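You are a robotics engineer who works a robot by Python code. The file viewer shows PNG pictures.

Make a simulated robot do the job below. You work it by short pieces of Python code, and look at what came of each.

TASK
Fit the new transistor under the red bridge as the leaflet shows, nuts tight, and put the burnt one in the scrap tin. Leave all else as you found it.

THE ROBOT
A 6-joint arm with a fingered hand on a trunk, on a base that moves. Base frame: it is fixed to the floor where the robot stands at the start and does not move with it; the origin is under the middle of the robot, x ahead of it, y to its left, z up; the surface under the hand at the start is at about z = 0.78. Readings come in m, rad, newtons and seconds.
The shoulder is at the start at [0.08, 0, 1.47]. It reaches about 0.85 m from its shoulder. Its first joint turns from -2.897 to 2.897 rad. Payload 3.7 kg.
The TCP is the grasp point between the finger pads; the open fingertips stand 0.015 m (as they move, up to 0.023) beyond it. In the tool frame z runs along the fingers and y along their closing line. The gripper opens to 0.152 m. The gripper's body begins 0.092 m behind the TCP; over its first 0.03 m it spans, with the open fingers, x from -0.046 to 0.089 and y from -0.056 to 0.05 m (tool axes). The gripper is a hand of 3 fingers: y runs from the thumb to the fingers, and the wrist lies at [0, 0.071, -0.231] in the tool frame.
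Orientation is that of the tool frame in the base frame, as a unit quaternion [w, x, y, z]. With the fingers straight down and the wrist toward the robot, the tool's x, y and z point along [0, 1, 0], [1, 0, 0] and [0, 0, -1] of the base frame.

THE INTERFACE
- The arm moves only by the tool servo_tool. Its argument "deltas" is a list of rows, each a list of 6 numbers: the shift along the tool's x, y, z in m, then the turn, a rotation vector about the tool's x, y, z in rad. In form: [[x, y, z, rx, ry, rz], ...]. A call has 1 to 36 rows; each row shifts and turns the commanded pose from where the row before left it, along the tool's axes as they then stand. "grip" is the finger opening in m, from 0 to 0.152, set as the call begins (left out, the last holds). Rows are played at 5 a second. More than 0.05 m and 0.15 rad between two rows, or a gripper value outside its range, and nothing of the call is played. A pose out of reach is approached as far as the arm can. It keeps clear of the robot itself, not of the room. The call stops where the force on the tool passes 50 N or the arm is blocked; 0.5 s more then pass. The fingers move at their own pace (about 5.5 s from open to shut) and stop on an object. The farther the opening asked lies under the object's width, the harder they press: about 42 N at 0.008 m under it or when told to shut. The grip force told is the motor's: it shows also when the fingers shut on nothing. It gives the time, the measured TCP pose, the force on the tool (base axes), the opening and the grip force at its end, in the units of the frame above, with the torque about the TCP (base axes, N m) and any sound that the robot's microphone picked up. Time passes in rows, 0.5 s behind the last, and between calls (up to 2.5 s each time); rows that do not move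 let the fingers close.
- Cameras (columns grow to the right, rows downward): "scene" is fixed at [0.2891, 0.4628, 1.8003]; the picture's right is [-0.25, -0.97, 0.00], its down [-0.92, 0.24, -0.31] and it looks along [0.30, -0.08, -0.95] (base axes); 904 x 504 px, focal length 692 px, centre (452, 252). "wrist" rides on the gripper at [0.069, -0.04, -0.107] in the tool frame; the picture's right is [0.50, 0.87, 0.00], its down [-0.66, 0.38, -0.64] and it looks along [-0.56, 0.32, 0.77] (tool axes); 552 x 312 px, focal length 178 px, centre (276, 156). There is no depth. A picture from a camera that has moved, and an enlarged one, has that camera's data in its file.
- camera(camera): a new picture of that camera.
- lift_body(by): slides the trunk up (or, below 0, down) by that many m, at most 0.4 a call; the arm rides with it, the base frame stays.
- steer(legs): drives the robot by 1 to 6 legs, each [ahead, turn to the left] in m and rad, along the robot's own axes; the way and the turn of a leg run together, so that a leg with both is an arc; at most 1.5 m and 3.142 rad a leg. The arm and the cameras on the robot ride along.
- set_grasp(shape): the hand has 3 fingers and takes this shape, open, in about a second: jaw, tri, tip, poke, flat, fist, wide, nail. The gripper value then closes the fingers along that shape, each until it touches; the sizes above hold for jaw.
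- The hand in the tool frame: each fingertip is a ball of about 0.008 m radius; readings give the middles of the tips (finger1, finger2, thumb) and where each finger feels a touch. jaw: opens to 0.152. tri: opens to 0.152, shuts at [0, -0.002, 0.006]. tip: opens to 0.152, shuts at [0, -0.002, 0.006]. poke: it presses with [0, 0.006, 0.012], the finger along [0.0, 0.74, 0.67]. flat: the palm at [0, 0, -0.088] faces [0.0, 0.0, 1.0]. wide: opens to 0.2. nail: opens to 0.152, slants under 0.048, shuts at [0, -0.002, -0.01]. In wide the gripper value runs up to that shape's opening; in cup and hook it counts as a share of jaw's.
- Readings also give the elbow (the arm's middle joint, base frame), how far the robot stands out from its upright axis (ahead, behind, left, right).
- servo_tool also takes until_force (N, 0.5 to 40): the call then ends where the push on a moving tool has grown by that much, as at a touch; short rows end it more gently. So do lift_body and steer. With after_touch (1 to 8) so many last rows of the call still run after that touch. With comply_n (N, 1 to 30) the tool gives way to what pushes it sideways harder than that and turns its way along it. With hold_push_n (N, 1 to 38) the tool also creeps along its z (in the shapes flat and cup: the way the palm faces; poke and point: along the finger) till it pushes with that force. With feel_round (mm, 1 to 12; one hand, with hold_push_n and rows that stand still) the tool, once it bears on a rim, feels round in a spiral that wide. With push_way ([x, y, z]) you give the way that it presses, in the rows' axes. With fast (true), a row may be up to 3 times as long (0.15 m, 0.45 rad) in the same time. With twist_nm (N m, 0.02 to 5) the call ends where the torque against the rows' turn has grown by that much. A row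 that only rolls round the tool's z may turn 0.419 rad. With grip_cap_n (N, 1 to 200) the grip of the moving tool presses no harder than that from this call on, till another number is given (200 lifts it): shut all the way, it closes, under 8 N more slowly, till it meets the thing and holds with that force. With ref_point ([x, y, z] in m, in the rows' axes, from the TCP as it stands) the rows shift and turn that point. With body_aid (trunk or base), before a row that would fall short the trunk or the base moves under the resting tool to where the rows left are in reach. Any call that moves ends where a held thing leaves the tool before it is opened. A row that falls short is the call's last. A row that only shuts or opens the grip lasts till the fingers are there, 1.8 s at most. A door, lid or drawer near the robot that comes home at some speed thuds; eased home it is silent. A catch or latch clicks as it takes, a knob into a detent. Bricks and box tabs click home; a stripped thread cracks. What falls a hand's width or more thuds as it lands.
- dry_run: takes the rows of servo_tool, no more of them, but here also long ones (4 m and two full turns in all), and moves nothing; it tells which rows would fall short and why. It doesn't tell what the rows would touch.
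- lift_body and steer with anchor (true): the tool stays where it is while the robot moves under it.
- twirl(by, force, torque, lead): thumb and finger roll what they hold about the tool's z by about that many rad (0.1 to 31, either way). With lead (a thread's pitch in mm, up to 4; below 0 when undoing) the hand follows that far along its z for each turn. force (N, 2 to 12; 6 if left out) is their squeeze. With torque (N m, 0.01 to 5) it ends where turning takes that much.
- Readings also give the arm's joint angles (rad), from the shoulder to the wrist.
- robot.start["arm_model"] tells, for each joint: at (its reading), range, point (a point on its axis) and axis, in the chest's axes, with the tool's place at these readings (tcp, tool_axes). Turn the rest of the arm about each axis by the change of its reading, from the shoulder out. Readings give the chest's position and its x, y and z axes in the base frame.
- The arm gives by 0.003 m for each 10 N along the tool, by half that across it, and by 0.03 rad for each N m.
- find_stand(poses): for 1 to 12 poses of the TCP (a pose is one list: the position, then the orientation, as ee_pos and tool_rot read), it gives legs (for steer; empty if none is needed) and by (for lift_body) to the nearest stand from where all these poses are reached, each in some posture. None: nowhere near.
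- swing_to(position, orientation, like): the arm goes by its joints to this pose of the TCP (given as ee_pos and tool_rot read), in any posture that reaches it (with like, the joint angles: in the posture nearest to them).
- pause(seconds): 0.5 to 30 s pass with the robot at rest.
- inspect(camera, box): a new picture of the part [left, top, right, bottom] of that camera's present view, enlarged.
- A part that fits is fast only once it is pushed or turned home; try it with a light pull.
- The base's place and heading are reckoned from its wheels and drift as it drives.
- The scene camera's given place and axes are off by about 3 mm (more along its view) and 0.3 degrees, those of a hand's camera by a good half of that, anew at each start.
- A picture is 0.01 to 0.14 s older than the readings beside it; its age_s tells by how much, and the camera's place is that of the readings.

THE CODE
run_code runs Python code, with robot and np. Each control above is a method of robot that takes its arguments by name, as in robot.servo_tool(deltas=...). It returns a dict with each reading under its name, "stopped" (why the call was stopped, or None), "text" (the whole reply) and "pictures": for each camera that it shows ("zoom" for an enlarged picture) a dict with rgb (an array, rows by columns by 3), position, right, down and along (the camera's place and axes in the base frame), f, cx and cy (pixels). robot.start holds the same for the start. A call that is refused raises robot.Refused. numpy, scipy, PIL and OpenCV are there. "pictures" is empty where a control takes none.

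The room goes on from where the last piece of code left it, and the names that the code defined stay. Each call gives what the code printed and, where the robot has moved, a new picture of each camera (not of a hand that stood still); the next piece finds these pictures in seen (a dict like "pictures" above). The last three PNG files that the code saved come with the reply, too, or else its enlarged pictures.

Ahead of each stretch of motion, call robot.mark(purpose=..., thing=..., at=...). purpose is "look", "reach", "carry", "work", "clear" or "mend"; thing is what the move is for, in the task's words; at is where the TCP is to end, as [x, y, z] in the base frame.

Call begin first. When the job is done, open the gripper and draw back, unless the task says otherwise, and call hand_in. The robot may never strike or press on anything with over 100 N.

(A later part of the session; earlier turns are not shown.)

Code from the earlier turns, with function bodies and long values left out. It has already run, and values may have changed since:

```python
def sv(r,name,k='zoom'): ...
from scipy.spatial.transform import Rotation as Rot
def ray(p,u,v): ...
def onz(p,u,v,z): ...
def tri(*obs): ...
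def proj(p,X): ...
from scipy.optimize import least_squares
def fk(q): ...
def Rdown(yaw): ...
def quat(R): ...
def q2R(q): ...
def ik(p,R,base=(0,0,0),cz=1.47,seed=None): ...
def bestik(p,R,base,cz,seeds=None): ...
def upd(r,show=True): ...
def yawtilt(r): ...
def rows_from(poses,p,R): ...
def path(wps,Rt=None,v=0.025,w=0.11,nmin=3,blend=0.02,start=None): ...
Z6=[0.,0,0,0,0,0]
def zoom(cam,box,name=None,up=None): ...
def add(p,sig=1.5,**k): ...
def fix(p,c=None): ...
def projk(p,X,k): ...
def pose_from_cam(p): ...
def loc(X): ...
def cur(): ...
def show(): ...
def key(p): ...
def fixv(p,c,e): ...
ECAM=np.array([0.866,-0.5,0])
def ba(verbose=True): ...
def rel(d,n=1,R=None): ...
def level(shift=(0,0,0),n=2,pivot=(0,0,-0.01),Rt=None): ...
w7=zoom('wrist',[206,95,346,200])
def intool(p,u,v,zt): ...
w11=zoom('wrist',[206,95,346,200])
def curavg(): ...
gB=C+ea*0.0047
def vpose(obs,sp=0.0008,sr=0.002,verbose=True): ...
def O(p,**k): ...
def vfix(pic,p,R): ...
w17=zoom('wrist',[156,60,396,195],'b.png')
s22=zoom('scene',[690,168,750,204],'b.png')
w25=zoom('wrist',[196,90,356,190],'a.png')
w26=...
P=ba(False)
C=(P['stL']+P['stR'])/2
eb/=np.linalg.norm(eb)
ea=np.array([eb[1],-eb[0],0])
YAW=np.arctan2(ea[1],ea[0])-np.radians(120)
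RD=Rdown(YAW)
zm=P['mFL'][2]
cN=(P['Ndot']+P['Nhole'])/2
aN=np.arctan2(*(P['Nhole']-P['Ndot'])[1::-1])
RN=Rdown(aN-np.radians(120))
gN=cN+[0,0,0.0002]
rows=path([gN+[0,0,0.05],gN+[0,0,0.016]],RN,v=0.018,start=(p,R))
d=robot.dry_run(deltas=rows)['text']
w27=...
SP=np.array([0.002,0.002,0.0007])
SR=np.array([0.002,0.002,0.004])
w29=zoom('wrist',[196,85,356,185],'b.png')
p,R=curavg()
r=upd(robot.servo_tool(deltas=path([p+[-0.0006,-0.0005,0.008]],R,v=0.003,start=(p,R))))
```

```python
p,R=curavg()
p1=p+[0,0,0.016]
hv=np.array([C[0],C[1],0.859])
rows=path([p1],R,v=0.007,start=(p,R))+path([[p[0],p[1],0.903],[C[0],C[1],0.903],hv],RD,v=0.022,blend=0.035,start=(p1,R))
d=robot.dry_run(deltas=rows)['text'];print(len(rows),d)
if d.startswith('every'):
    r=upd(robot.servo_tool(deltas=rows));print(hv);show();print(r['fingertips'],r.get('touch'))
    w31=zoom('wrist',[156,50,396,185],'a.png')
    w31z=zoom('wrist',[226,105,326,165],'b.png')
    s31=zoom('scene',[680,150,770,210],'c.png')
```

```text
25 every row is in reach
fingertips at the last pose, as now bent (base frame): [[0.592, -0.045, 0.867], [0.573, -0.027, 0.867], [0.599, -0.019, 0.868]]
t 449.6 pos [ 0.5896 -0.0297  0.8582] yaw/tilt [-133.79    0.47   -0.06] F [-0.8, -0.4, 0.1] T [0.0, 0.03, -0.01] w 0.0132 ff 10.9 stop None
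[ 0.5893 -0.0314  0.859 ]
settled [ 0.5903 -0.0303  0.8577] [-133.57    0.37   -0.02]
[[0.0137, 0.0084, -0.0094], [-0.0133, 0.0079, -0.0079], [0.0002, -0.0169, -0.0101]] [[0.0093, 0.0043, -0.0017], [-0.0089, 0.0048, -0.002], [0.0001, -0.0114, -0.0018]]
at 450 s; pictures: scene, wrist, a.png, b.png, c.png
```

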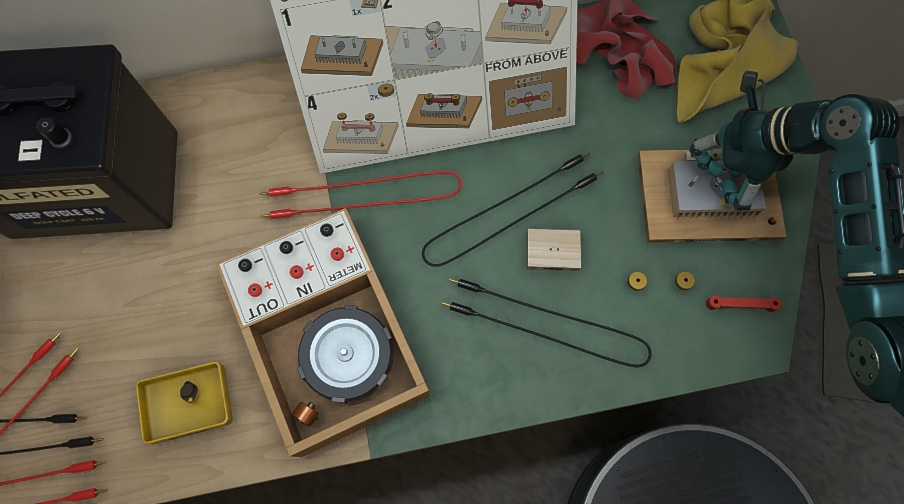

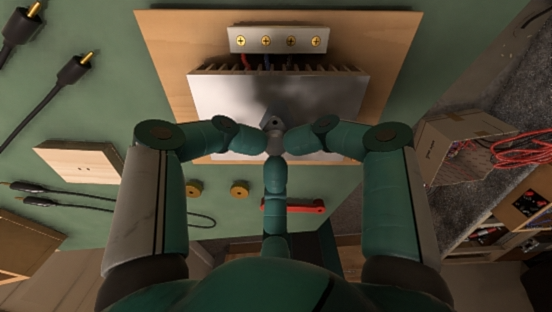

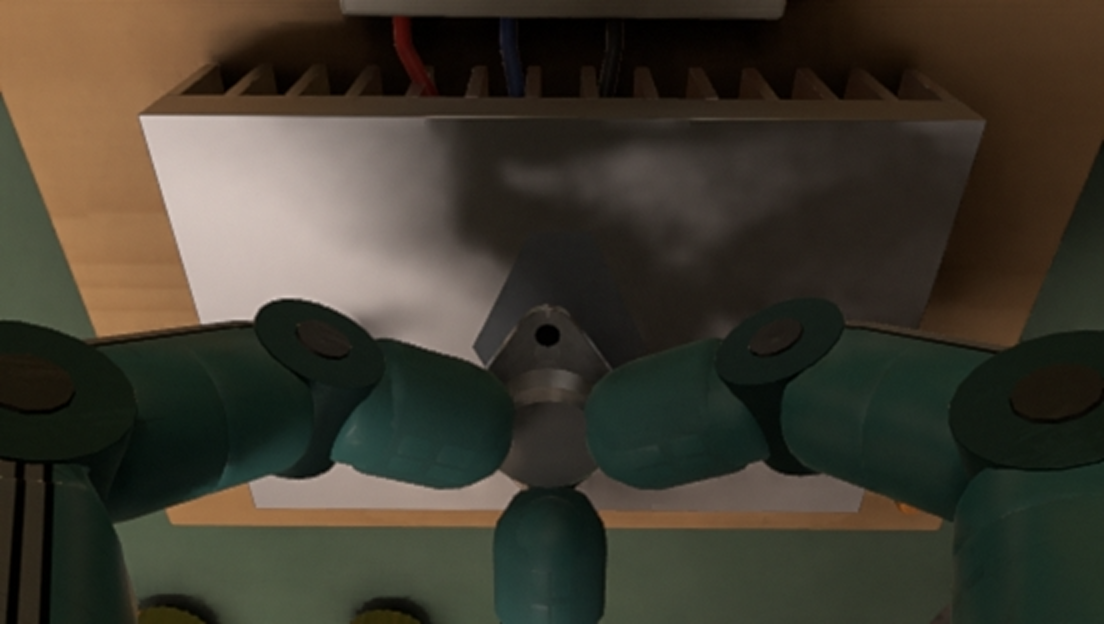

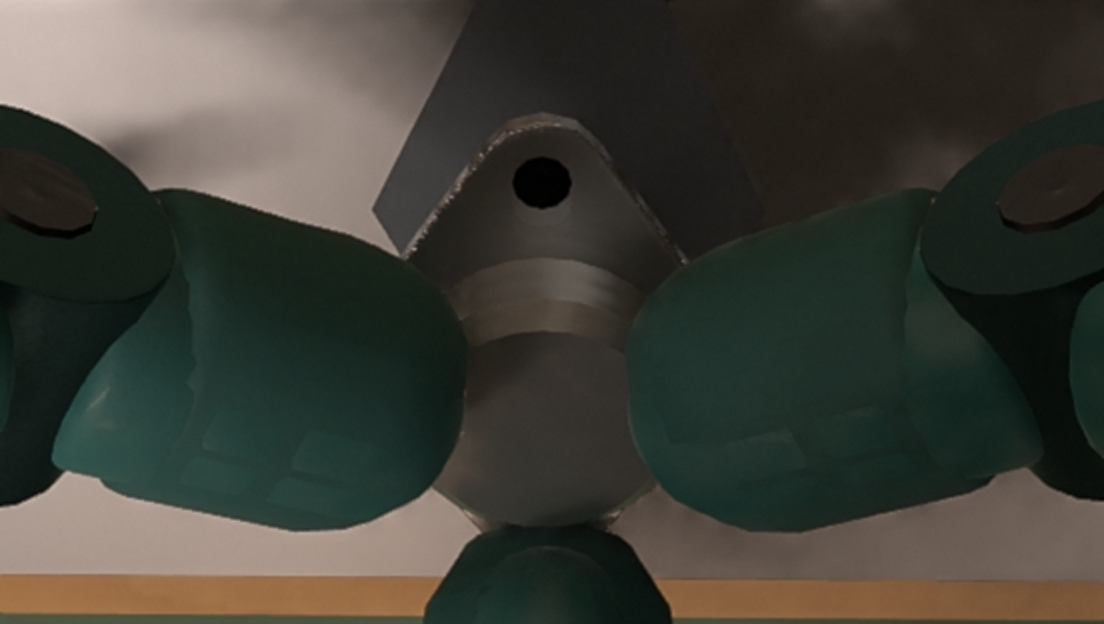

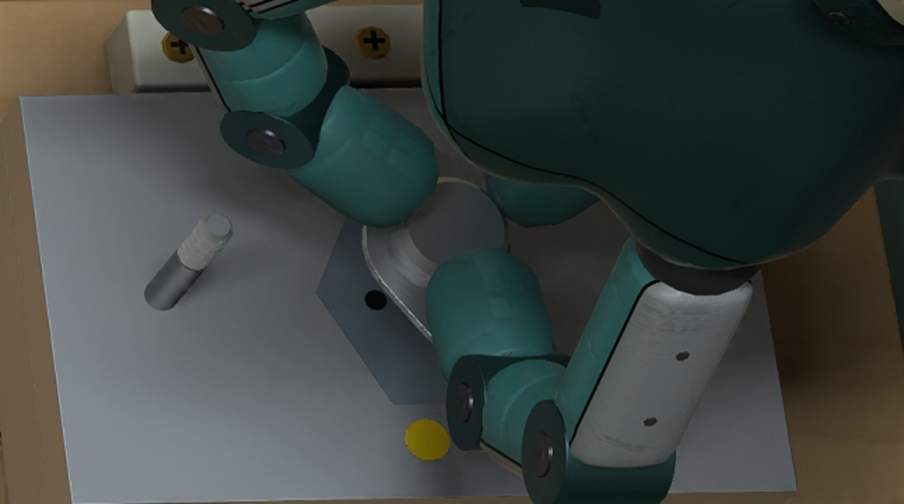

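```python
p,R=vpose(O(w31,sFL=(138,114),sFR=(986,121),sNL=(257,508),sNR=(860,512)),SP,SR)
W=vfix(w31z,p,R)
top,e=tri((W,545,433),(fix(s31),456,228));print('top',loc(top),e,R.T@(top-p))
p29,R29=vpose(O(w29,kFR=(937,118),kNR=(840,527),kNL=(267,522)),SP,SR)
print('flange z in tool at grasp',R29.T@(cN-p29))
for zf in (0.0025,0.003,0.0035):
    h=intool(w31z,542,183,zf);t=intool(w31z,545,433,zf-0.0078);print(h,t,loc(p+R@h),loc(p+R@t))
```

```text
vpose [ 0.5891 -0.03    0.8582] [-133.53    0.37    0.02] corr [-0.0012  0.0003  0.0005  0.0007  0.      0.0007] res [ 0.8  0.8  0.6 -0.5 -1.7  0.3 -0.4 -0.4]
top [-0.0008  0.0016  0.863 ] [0.0001, 0.0001] [-0.0003 -0.0002 -0.0048]
vpose [0.5673 0.2324 0.8037] [-136.51    0.26   -0.05] corr [ 0.      0.0001 -0.0004  0.0007 -0.0003  0.0015] res [ 0.4 -0.3 -1.1 -0.5  0.5  0.8]
flange z in tool at grasp [-0.0009  0.0012  0.0023]
[ 0.0129 -0.0081  0.0025] [-0.     -0.0003 -0.0053] [0.0146 0.0018 0.8558] [-0.0004  0.0016  0.8635]
[ 0.0126 -0.0079  0.003 ] [-0.0003 -0.0001 -0.0048] [0.0144 0.0018 0.8553] [-0.0008  0.0016  0.863 ]
[ 0.0124 -0.0078  0.0035] [-0.0007  0.     -0.0043] [0.0141 0.0018 0.8548] [-0.0012  0.0016  0.8625]
at 450 s; pictures: none, as the robot has not moved
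```

```python
tin_tool=np.array([-0.0003,-0.0001,0.0])
seat=(P['hL']+P['hR'])/2+ea*0.0018
tg=seat-R@(tin_tool+[0,0,0.012]);tg[2]=0.8525;print(tg)
r=upd(robot.servo_tool(deltas=path([tg],R,v=0.003,start=(p,R)),until_force=2.5));show()
w32=zoom('wrist',[156,50,396,185],'a.png')
s32=zoom('scene',[680,150,770,210],'c.png')
```

```text
[ 0.5893 -0.0319  0.8525]
t 450.7 pos [ 0.5887 -0.0316  0.8513] yaw/tilt [-133.79    0.51    0.04] F [-0.2, 0.4, -0.3] T [-0.03, -0.03, 0.01] w 0.0134 ff 10.9 stop None
settled [ 0.5891 -0.0323  0.8521] [-133.54    0.38   -0.04]
at 451 s; pictures: scene, wrist, a.png, c.png
```

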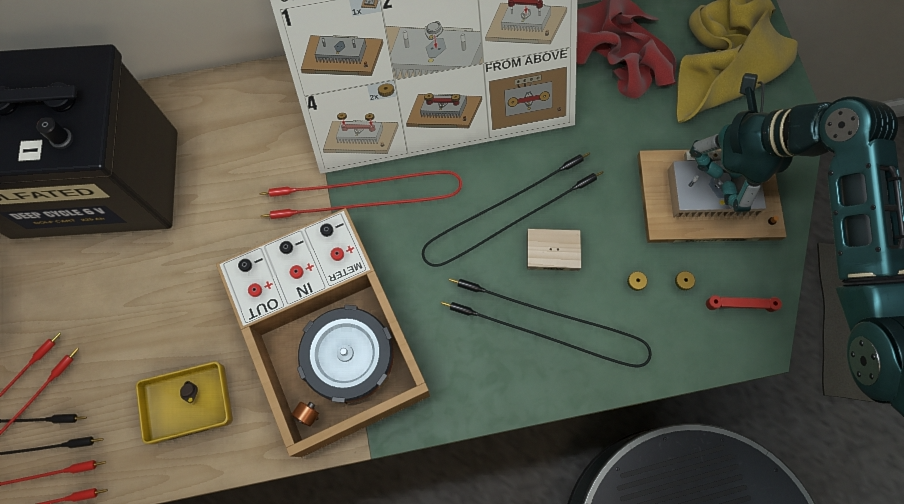

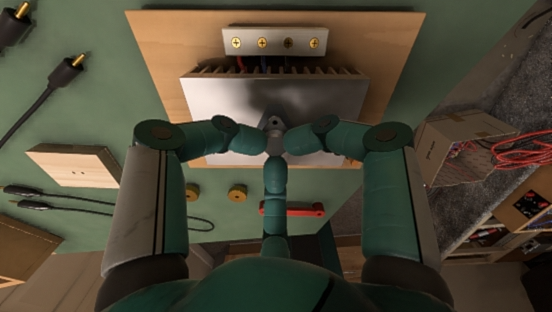

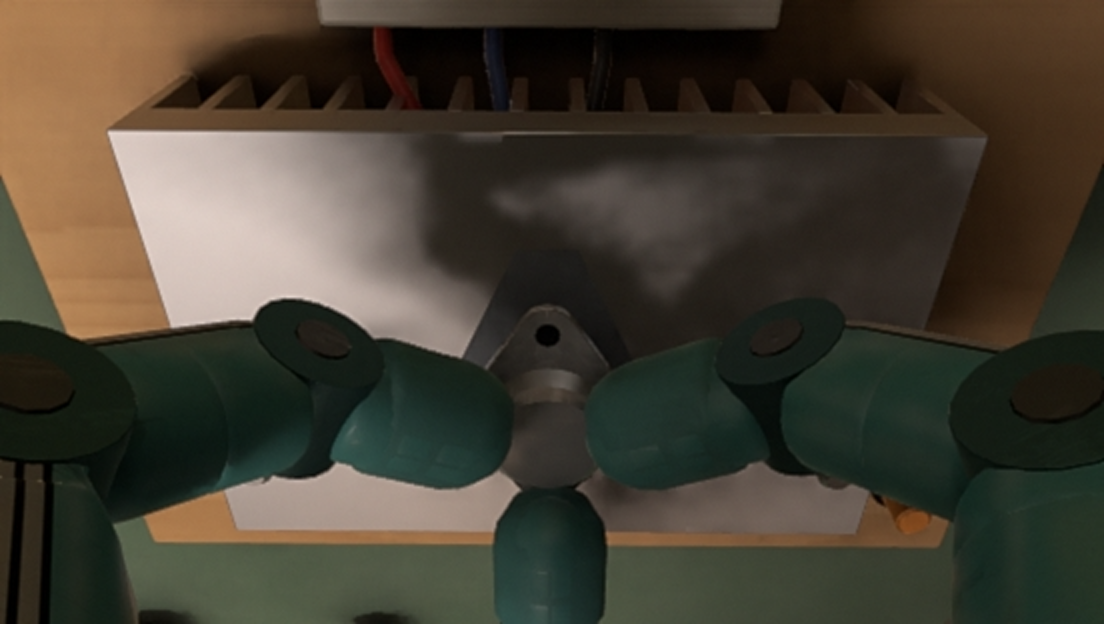

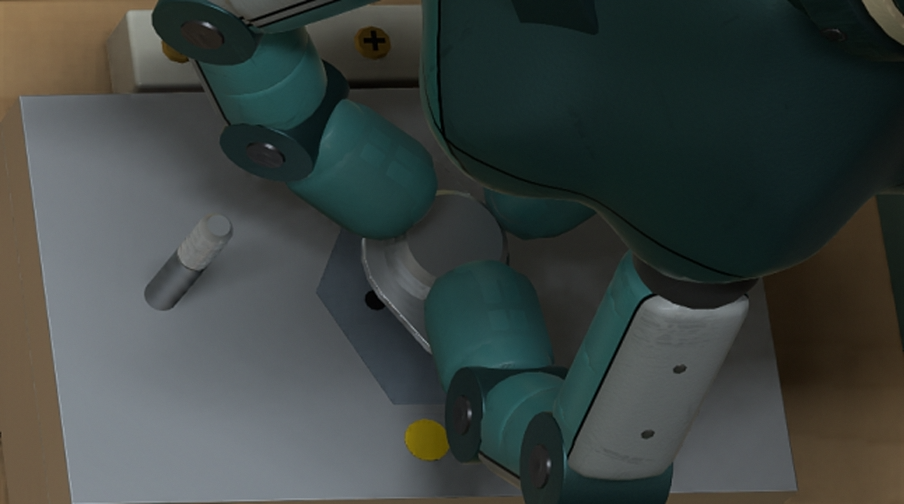

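```python
p,R=vpose(O(w32,sFL=(107,130),sFR=(987,137),sNL=(238,530),sNR=(855,534)),SP,SR)
print(loc(p+R@(tin_tool+[0,0,0.017])),loc(seat))
e=tg-p;e[2]=0;print(e)
rows=rel(e*0.8+[0,0,-0.0008],1,R)+rel([0,0,-0.0168],14,R)
r=upd(robot.servo_tool(deltas=rows,until_force=3));show();print(r['fingertips'],r.get('touch'));print(r['text'].split('chest axes')[1])
w33=zoom('wrist',[156,50,396,185],'a.png')
s33=zoom('scene',[680,150,770,210],'c.png')
```

```text
vpose [ 0.5891 -0.0323  0.8519] [-133.48    0.37   -0.01] corr [-0.     -0.0001 -0.0001  0.0005  0.0002  0.0011] res [ 0.7  0.6 -0.3  0.1 -1.8 -0.2  1.2 -0.7]
[-0.0001 -0.0008  0.8349] [ 0.     -0.0002  0.8337]
[0.0003 0.0005 0.    ]
t 453.1 pos [ 0.5887 -0.0321  0.8433] yaw/tilt [-133.79    0.47   -0.06] F [0.4, 0.4, 0.6] T [0.0, -0.04, 0.0] w 0.0138 ff 11.2 stop stopped in row 10: the force on the tool changed by as much as was asked; the commanded pose now lies on the row's line, as far along as the tool got
settled [ 0.5907 -0.0323  0.8441] [-133.62    0.43   -0.05]
[[0.0128, 0.0092, -0.0094], [-0.0131, 0.0078, -0.0098], [0.0002, -0.0169, -0.0101]] [[0.0087, 0.0046, -0.0039], [-0.0079, 0.0032, -0.0013], [-0.0002, -0.0109, -0.0031]]
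: [[1.0, -0.0023, 0.0], [0.0023, 1.0, 0.0], [0.0, 0.0, 1.0]]
stopped in row 10: the force on the tool changed by as much as was asked; the commanded pose now lies on the row's line, as far along as the tool got
at 453 s; pictures: scene, wrist, a.png, c.png
```

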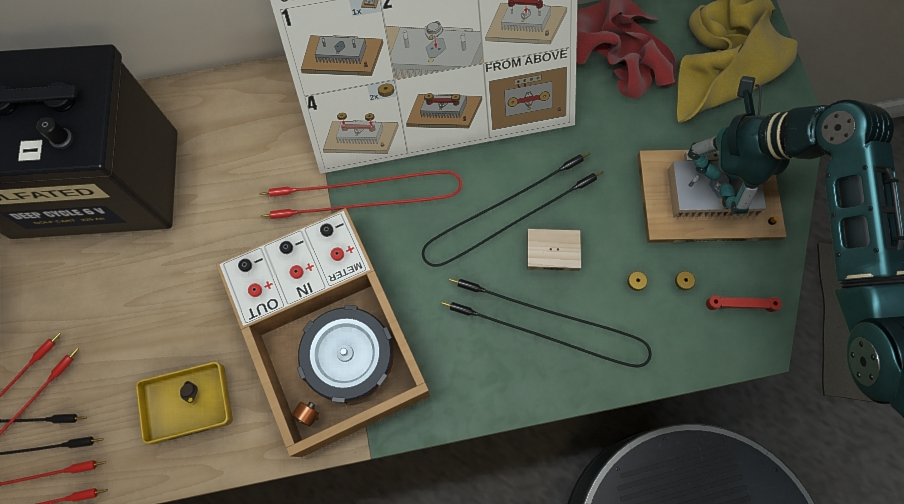

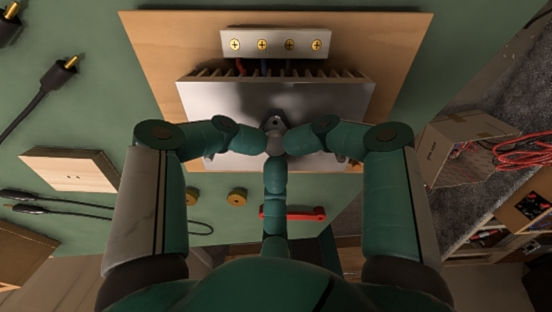

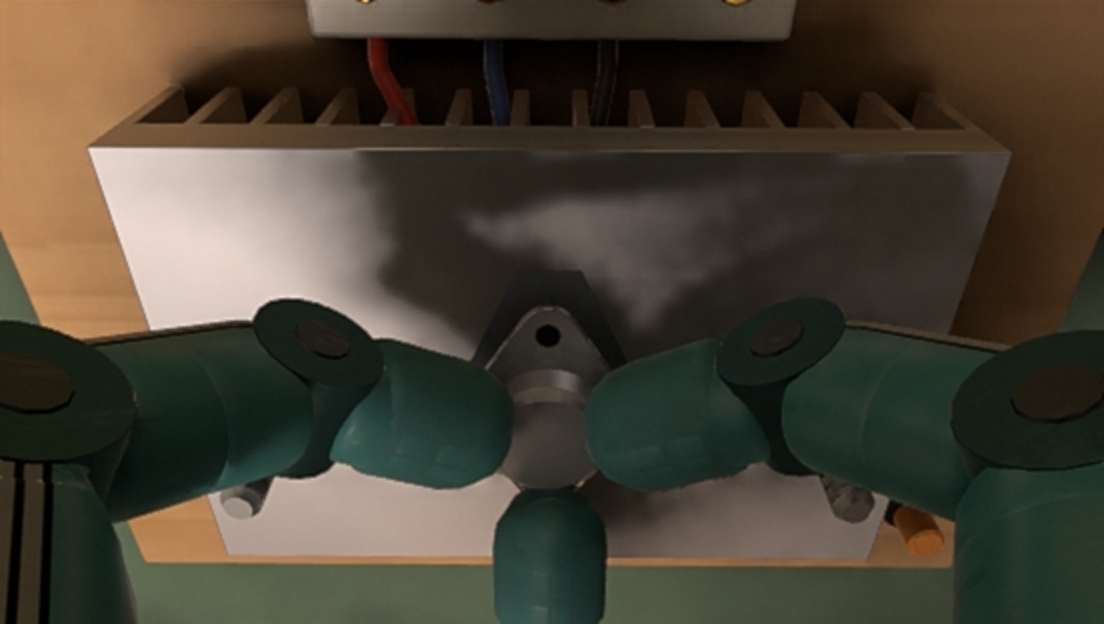

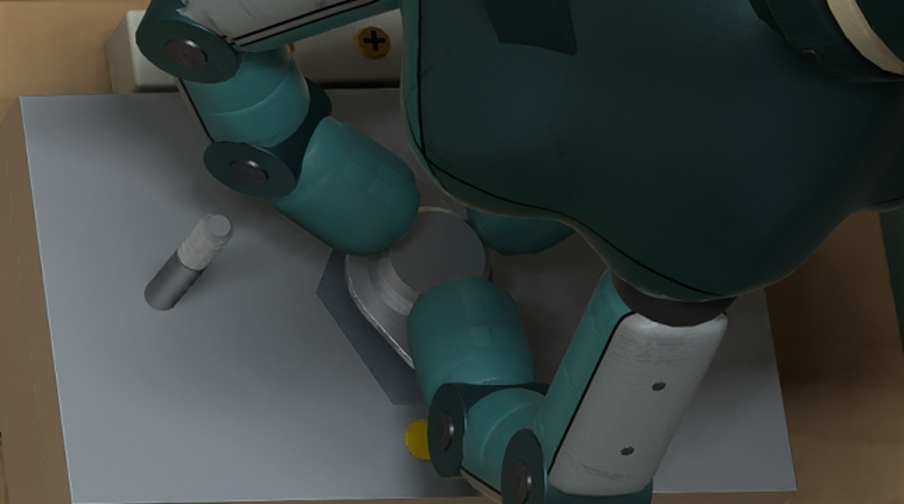

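```python
p,R=vpose(O(w33,sFL=(88,147),sFR=(1012,153),sNL=(229,555),sNR=(868,559),stL=(237,508),mFR=(581,270)),SP,SR)
print(loc(p+R@(tin_tool+[0,0,0.014])),loc(seat))
W=fix(w25)
def f(x):
    Rm=Rot.from_euler('ZY',[x[3],x[4]]).as_matrix()
    return np.concatenate([proj(W,x[:3]+Rm@m)-uv for m,uv in [([0.015,0,0],(561,134)),([-0.015,0,0],(564,386)),([0,0,0.0078],(563,272))]])
s=least_squares(f,[0.48,0.805,0.79,0.17,0.3]);print(s.x,np.degrees(s.x[3:]),s.fun,'pin',0.0213*np.tan(s.x[4]))
```

```text
vpose [ 0.5892 -0.0319  0.8444] [-133.56    0.41    0.01] corr [-0.0016  0.0004  0.0003  0.001   0.0005  0.0012] res [ 0.1  0.5 -0.7  0.1 -1.6  0.3  1.2 -0.4  0.2 -0.4  0.8  0.1]
[-0.0001 -0.0003  0.8304] [ 0.     -0.0002  0.8337]
[0.4846 0.8058 0.7954 0.1953 0.4453] [11.1887 25.5122] [ 0.1304 -0.0015  0.0831 -0.0009 -0.2027  0.0023] pin 0.010165167358537251
at 453 s; pictures: none, as the robot has not moved
```

```python
robot.mark(purpose='work',thing='new transistor',at=[tg[0],tg[1],0.837])
r=upd(robot.servo_tool(deltas=rel([0,0,-0.012],10,R)+[Z6]*3,until_force=14));show();print(r['fingertips'],r.get('touch'));print(r['text'])
w34=zoom('wrist',[156,50,396,185],'a.png')
s34=zoom('scene',[680,150,770,210],'c.png')
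```

```text
t 455.9 pos [ 0.5889 -0.0326  0.8364] yaw/tilt [-133.69    0.62   -0.  ] F [-0.6, 1.1, 10.8] T [0.04, -0.07, -0.01] w 0.0153 ff 11.5 stop None
settled [ 0.5893 -0.0323  0.8379] [-133.72    0.52    0.11]
[[0.0128, 0.0092, -0.0094], [-0.0131, 0.0078, -0.0098], [0.0002, -0.0169, -0.0101]] [[0.0096, 0.004, -0.0039], [-0.009, 0.0033, -0.0031], [-0.0007, -0.0107, -0.0034]]
t: 455.9
ee_pos: [0.5889, -0.0326, 0.8364]
tool_rot: [-0.002, 0.928, -0.372, 0.005]
wrist_force: [-0.6, 1.1, 10.8]
mean force: [0.0, 0.15, 10.28]
ft_torque: [0.04, -0.07, -0.01]
width: 0.0153
finger_force: 11.5
shape: nail
fingertips: [[0.0128, 0.0092, -0.0094], [-0.0131, 0.0078, -0.0098], [0.0002, -0.0169, -0.0101]]
touch: [[0.0096, 0.004, -0.0039], [-0.009, 0.0033, -0.0031], [-0.0007, -0.0107, -0.0034]]
joint angles: [0.185, 0.531, 0.0, 1.215, 0.588, -1.349, 2.131]
elbow: [0.2819, -0.0336, 1.0577]
joints allow a turn about the tool's z of: [0.698, -1.047]
trunk travel left (down, up): [-0.693, 0.147]
robot x, y, heading: [0.0, 0.0029, 0.007]
stands out: [0.695, 0.268, 0.304, 0.304]
chest position: [-0.0004, 0.0041, 1.3338]
chest axes: [[1.0, -0.0023, 0.0014], [0.0023, 1.0, -0.0001], [-0.0014, 0.0001, 1.0]]
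heard: snap
at 456 s; pictures: scene, wrist, a.png, c.png
```

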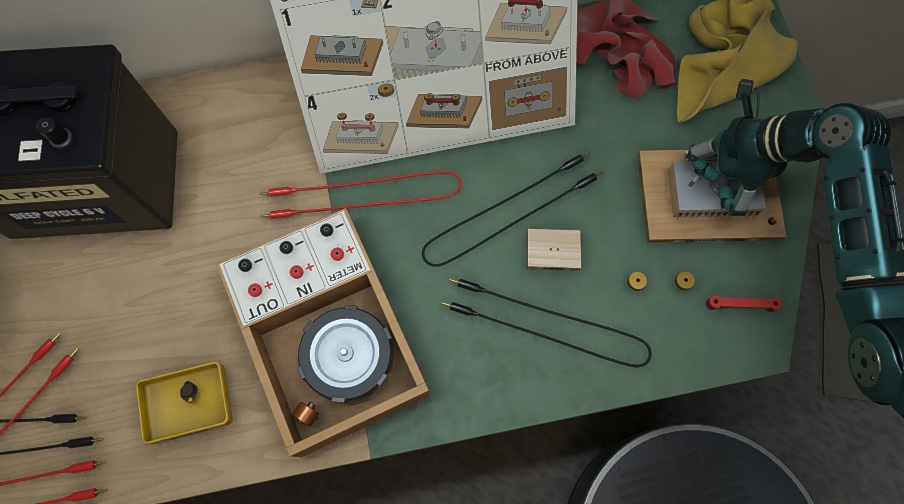

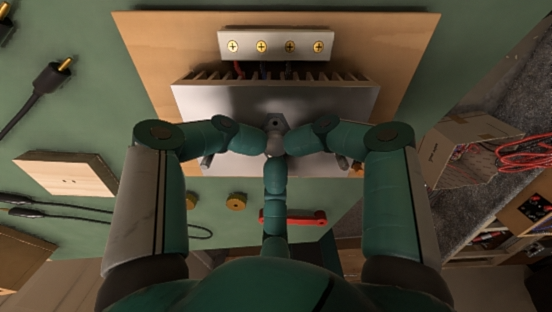

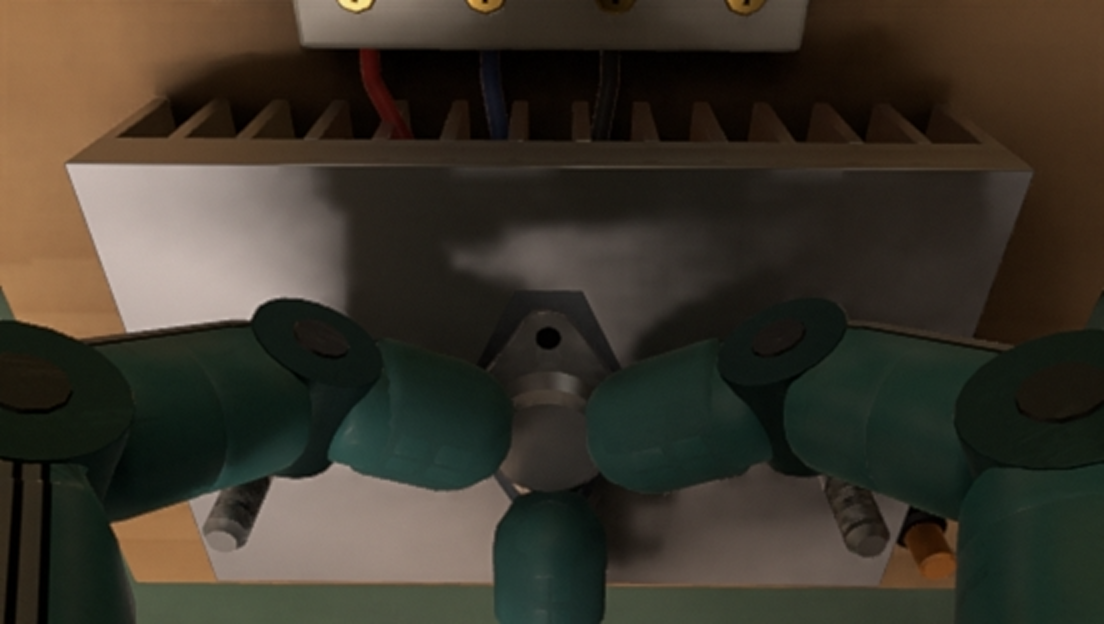

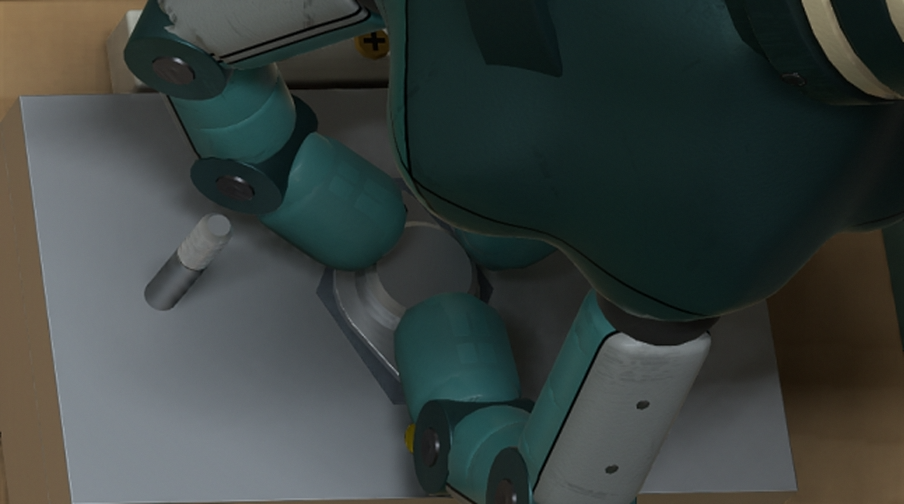

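```python
r=upd(robot.servo_tool(deltas=rel([0,0,0.0070],5,R)+[Z6]*3));show();print(r['mean force'],r['text'].split('chest axes')[1])
s35=zoom('scene',[680,150,770,210],'c.png')
w35=zoom('wrist',[156,50,396,185],'a.png')
sB=zoom('scene',[610,255,800,325],'b.png')
```

```text
t 457.6 pos [ 0.59   -0.0316  0.8377] yaw/tilt [-133.79    0.23    0.28] F [0.2, 0.0, -0.5] T [0.03, -0.05, 0.0] w 0.0142 ff 11.0 stop None
settled [ 0.5895 -0.0323  0.8386] [-133.71    0.26    0.19]
[0.72, 0.48, -1.26] : [[1.0, -0.0023, -0.0003], [0.0023, 1.0, -0.0001], [0.0003, 0.0001, 1.0]]
at 458 s; pictures: scene, wrist, c.png, a.png, b.png
```

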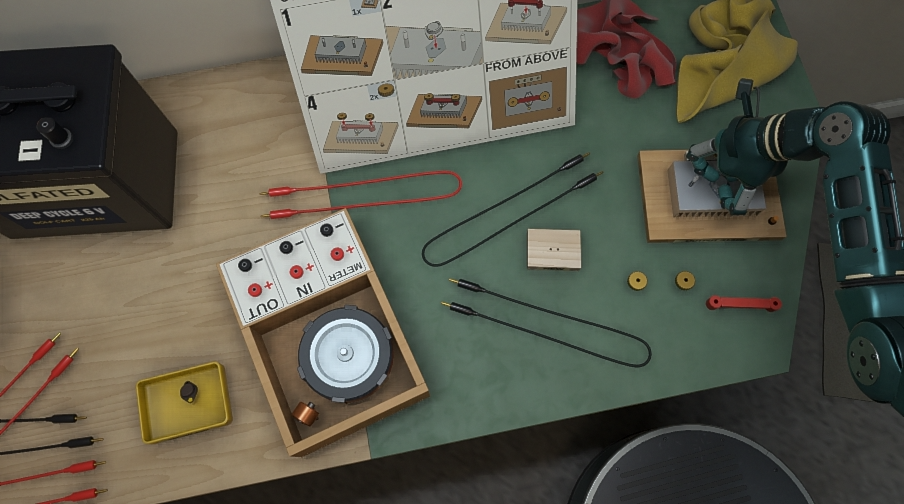

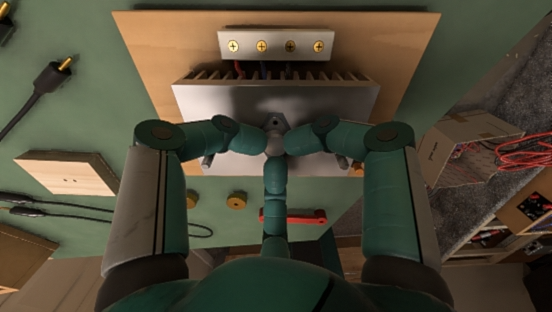

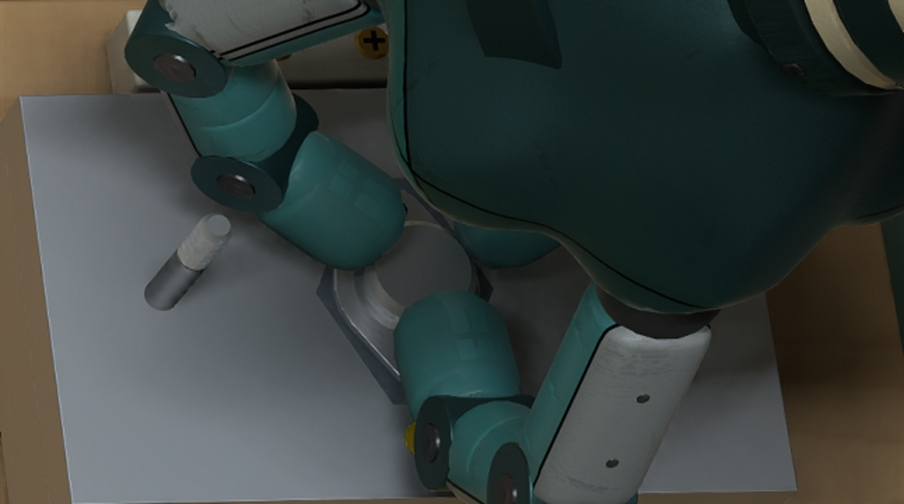

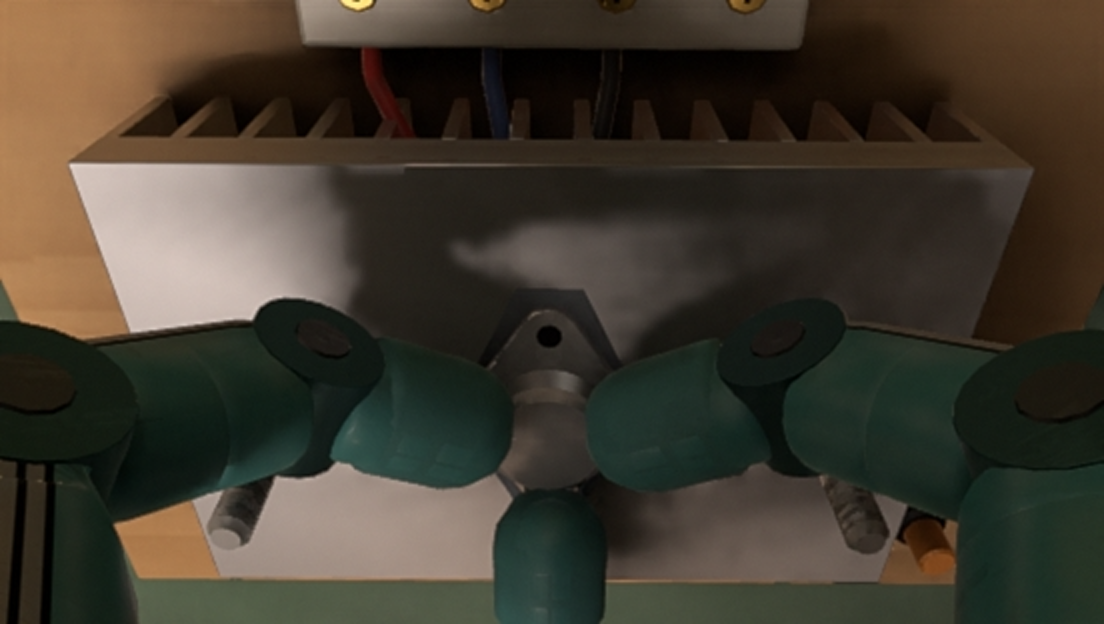

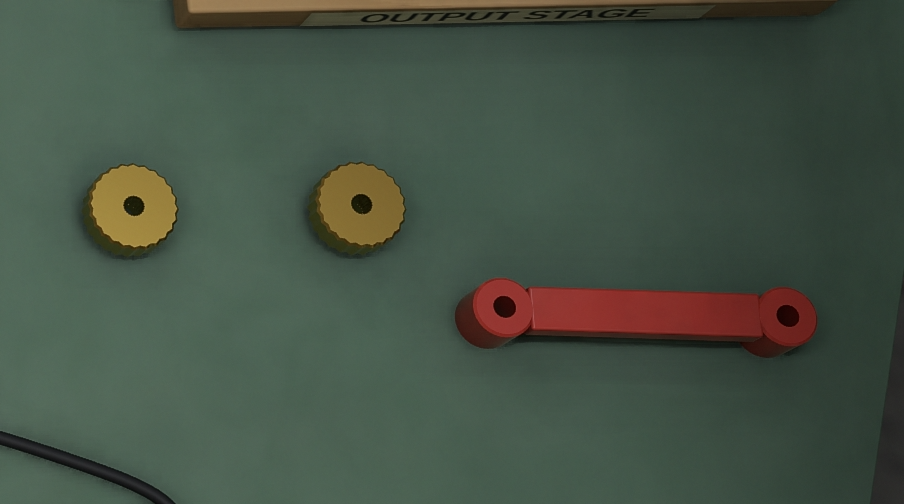

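```python
SB=fix(sB)
for k,a,b in [('BL',(SB,504.5,306.5),(fix(w17),251,447.5)),('BR',(SB,788,315.5),(fix(w17),835,476)),('NL',(SB,134,206),(fix(w7),548,368)),('NR',(SB,361.5,204),(fix(w11),546.5,380))]:
    P[k],e=tri(a,b);print(k,P[k],e)
print(np.linalg.norm(P['BL']-P['BR']))
zb=(P['BL'][2]+P['BR'][2])/2
P['BL']=onz(SB,504.5,306.5,zb);P['BR']=onz(SB,788,315.5,zb)
bb=P['BL']-P['BR'];print(np.linalg.norm(bb));bb/=np.linalg.norm(bb);ba_=np.array([bb[1],-bb[0],0]);aB=np.arctan2(ba_[1],ba_[0]);print(np.degrees(aB))
RB=Rdown(aB-np.radians(120));gB2=(P['BL']+P['BR'])/2+ba_*0.0047-[0,0,0.0155];print(gB2)
robot.mark(purpose='clear',thing='new transistor',at=[C[0],C[1],0.885])
r=upd(robot.servo_tool(deltas=[Z6],grip=0.030))
robot.mark(purpose='reach',thing='red bridge',at=gB2.tolist())
p,R=curavg();pre=gB2+[0,0,0.02]
r=upd(robot.servo_tool(deltas=path([[p[0],p[1],0.89],[pre[0],pre[1],0.86],pre],RB,v=0.024,blend=0.035,start=(p,R)),grip=0.042));print(pre);show()
w36=zoom('wrist',[156,60,396,195],'a.png')
s36=zoom('scene',[690,168,750,204],'b.png')
```

```text
BL [0.4248 0.0259 0.8013] [0.0001, 0.0001]
BR [ 0.3997 -0.0577  0.8013] [0.0005, 0.0005]
NL [0.4859 0.1253 0.7967] [0.0004, 0.0004]
NR [0.4677 0.0551 0.7975] [0.0006, 0.0006]
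0.08735869940180647
0.08782702148094212
-16.665416351567348
[ 0.4167 -0.0175  0.7858]
t 458.8 pos [ 0.5895 -0.0316  0.8384] yaw/tilt [-133.69    0.19    0.17] F [1.1, -0.2, 0.0] T [0.0, -0.03, 0.0] w 0.0286 ff 0.0 stop None
t 462.1 pos [ 0.4153 -0.0193  0.8054] yaw/tilt [-136.77   -0.09   -0.21] F [0.1, 0.6, 0.0] T [0.02, 0.01, 0.02] w 0.0398 ff 0.1 stop None
[ 0.4167 -0.0175  0.8058]
settled [ 0.4144 -0.0187  0.8055] [-136.81   -0.13   -0.19]
at 462 s; pictures: scene, wrist, a.png, b.png
```

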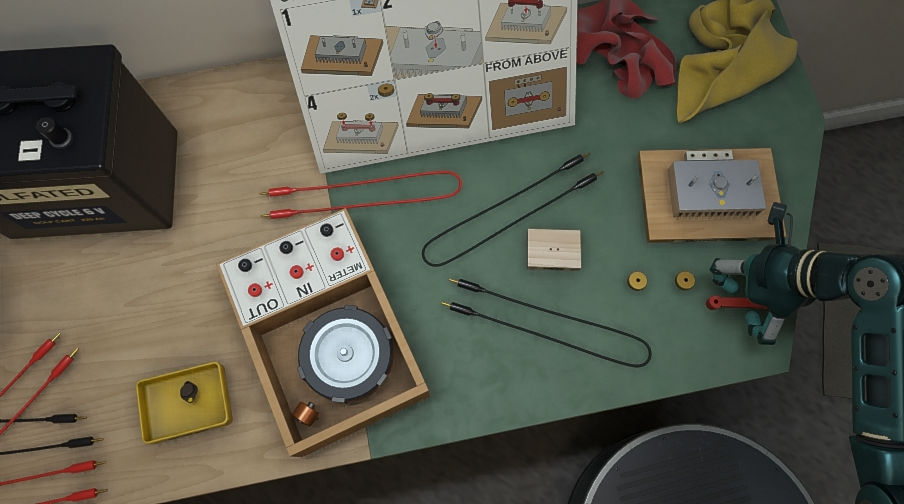

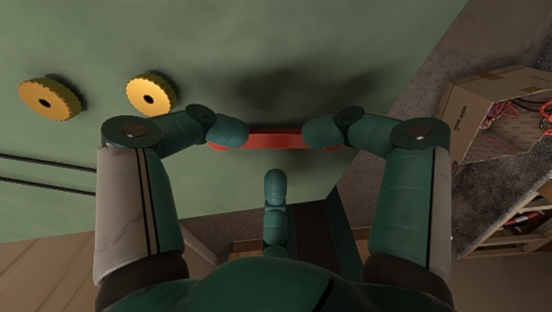

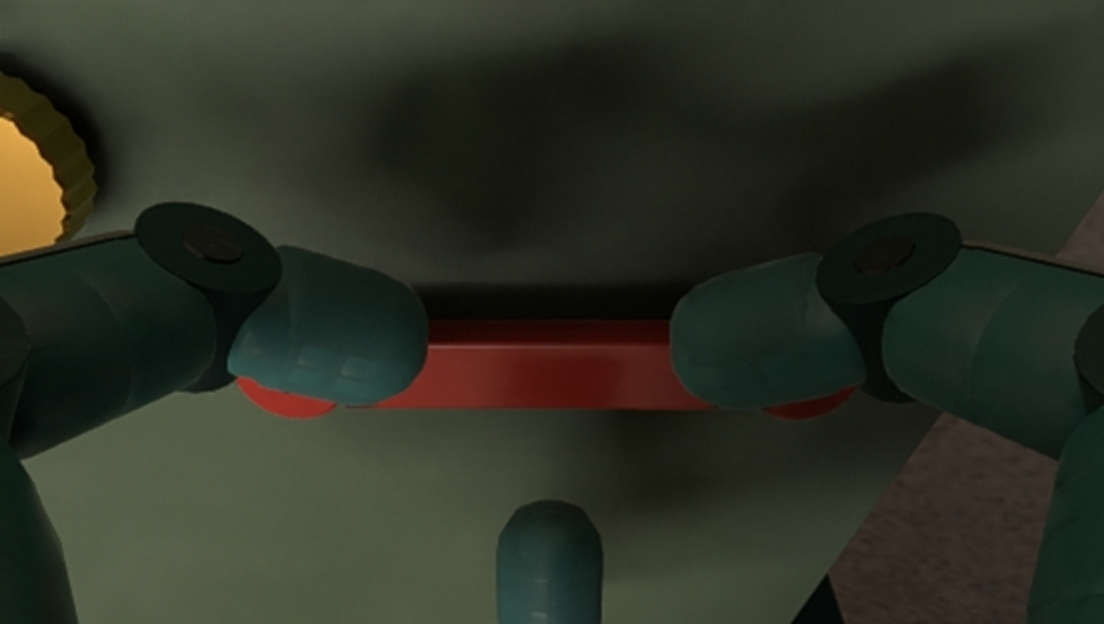

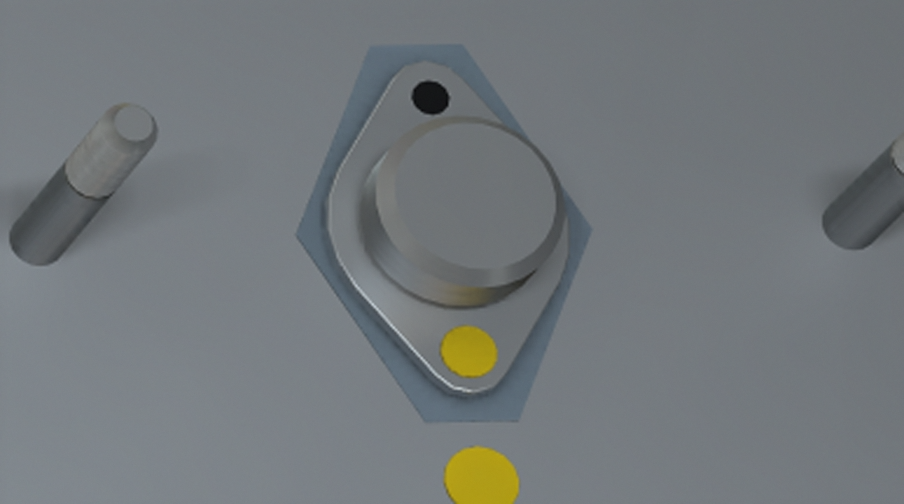

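```python
W=fix(w36);p,R=w36['ee']
m=(onz(W,548,342,zb-0.0005)+onz(W,548,409,zb-0.0005))/2;print(m,(P['BL']+P['BR'])/2)
g=m+ba_*0.0047;g[2]=zb-0.0162;print(g)
r=upd(robot.servo_tool(deltas=path([g+[0,0,0.013],g],RB,v=0.006,start=(p,R)),until_force=3));show()
w37=zoom('wrist',[156,60,396,195],'a.png')
```

```text
[ 0.4122 -0.0175  0.8008] [ 0.4122 -0.0162  0.8013]
[ 0.4167 -0.0189  0.7851]
t 463.6 pos [ 0.4161 -0.0184  0.7859] yaw/tilt [-136.26    0.09    0.21] F [0.0, -1.1, -0.6] T [-0.01, 0.01, -0.04] w 0.0398 ff 0.0 stop None
settled [ 0.4175 -0.0188  0.7862] [-136.23    0.06    0.26]
at 464 s; pictures: scene, wrist, a.png
```

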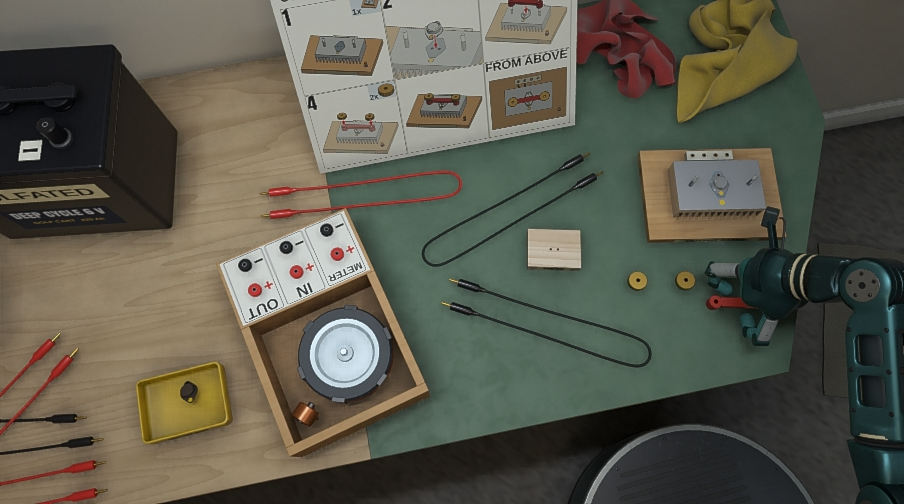

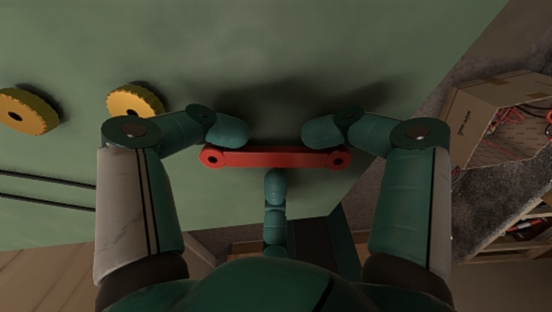

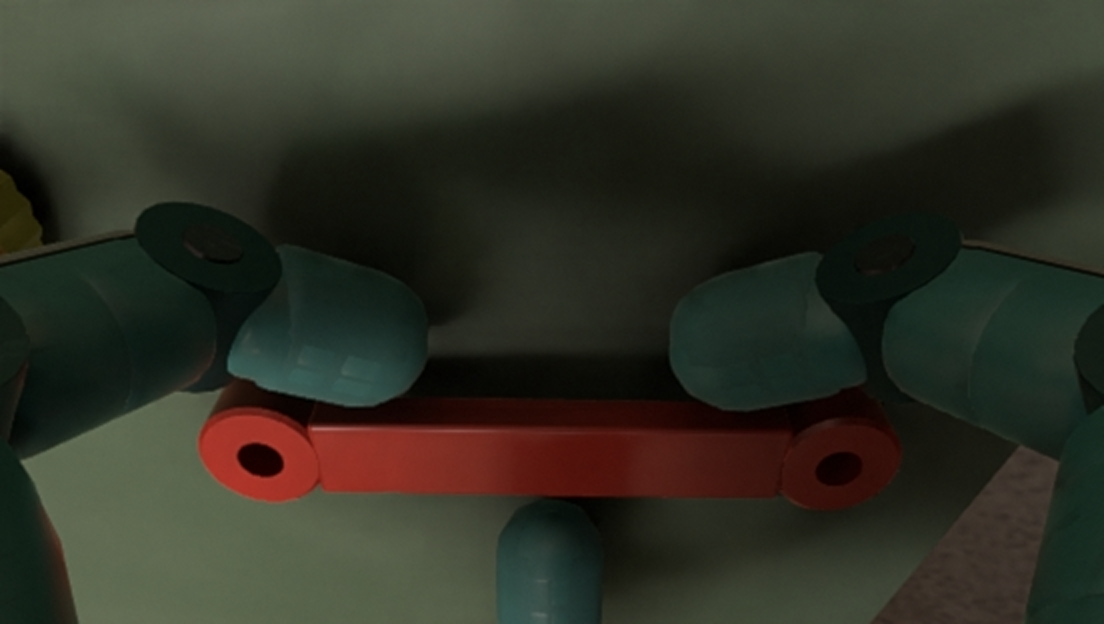

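```python
from scipy.optimize import brentq
def bridge_in(pic,a,b):
    z=brentq(lambda z:np.linalg.norm(intool(pic,*a,z)-intool(pic,*b,z))-0.0878,-0.05,0.05)
    A,B=intool(pic,*a,z),intool(pic,*b,z);E=np.array([ECAM,[-0.5,-0.866,0],[0,0,1]]);return E@A,E@B
print(bridge_in(w37,(260.5,459.5),(839,468.5)))
r=upd(robot.servo_tool(deltas=[Z6]*5,grip=0.010,grip_cap_n=13));show();print(r['fingertips'],r.get('touch'))
w38=zoom('wrist',[156,60,396,195],'a.png')
if r['width']>0.017 and r['finger_force']>4:
    robot.mark(purpose='carry',thing='red bridge',at=gB.tolist())
    p,R=curavg();hb=np.array([gB[0],gB[1],0.877])
    r=upd(robot.servo_tool(deltas=path([[p[0],p[1],0.87],hb+[-0.03,0.003,0.022],hb+[0,0,0.018],hb],RD,v=0.018,blend=0.035,start=(p,R))+[Z6]));print(hb);show();print(r['fingertips'],r.get('touch'))
    w39=zoom('wrist',[156,55,396,190],'b.png')
    s39=zoom('scene',[660,140,780,215],'c.png')
```

```text
(array([-0.0047,  0.0439, -0.0141]), array([-0.006 , -0.0439, -0.0141]))
t 465.4 pos [ 0.416  -0.0183  0.7859] yaw/tilt [-136.26    0.09    0.21] F [-0.5, -0.2, -0.2] T [0.0, 0.0, -0.01] w 0.0193 ff 12.8 stop None
settled [ 0.4173 -0.0187  0.7862] [-136.24    0.05    0.25]
[[0.0113, 0.0064, -0.0145], [-0.0164, 0.0096, -0.0107], [0.0005, -0.0146, -0.0131]] [[0.0059, 0.009, -0.0125], [-0.0116, 0.0071, -0.0115], [-0.005, -0.012, -0.0118]]
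t 470.0 pos [ 0.5974 -0.032   0.8763] yaw/tilt [-133.69    0.51    0.04] F [-0.1, 1.0, -0.9] T [0.02, -0.03, -0.02] w 0.0193 ff 13.0 stop None
[ 0.5939 -0.0323  0.877 ]
settled [ 0.5963 -0.0322  0.876 ] [-133.77    0.37    0.02]
[[0.0113, 0.0064, -0.0145], [-0.0164, 0.0096, -0.0107], [0.0005, -0.0146, -0.0131]] [[0.0056, 0.0089, -0.0126], [-0.0116, 0.0073, -0.0109], [-0.0048, -0.0126, -0.0121]]
at 470 s; pictures: scene, wrist, a.png, b.png, c.png
```

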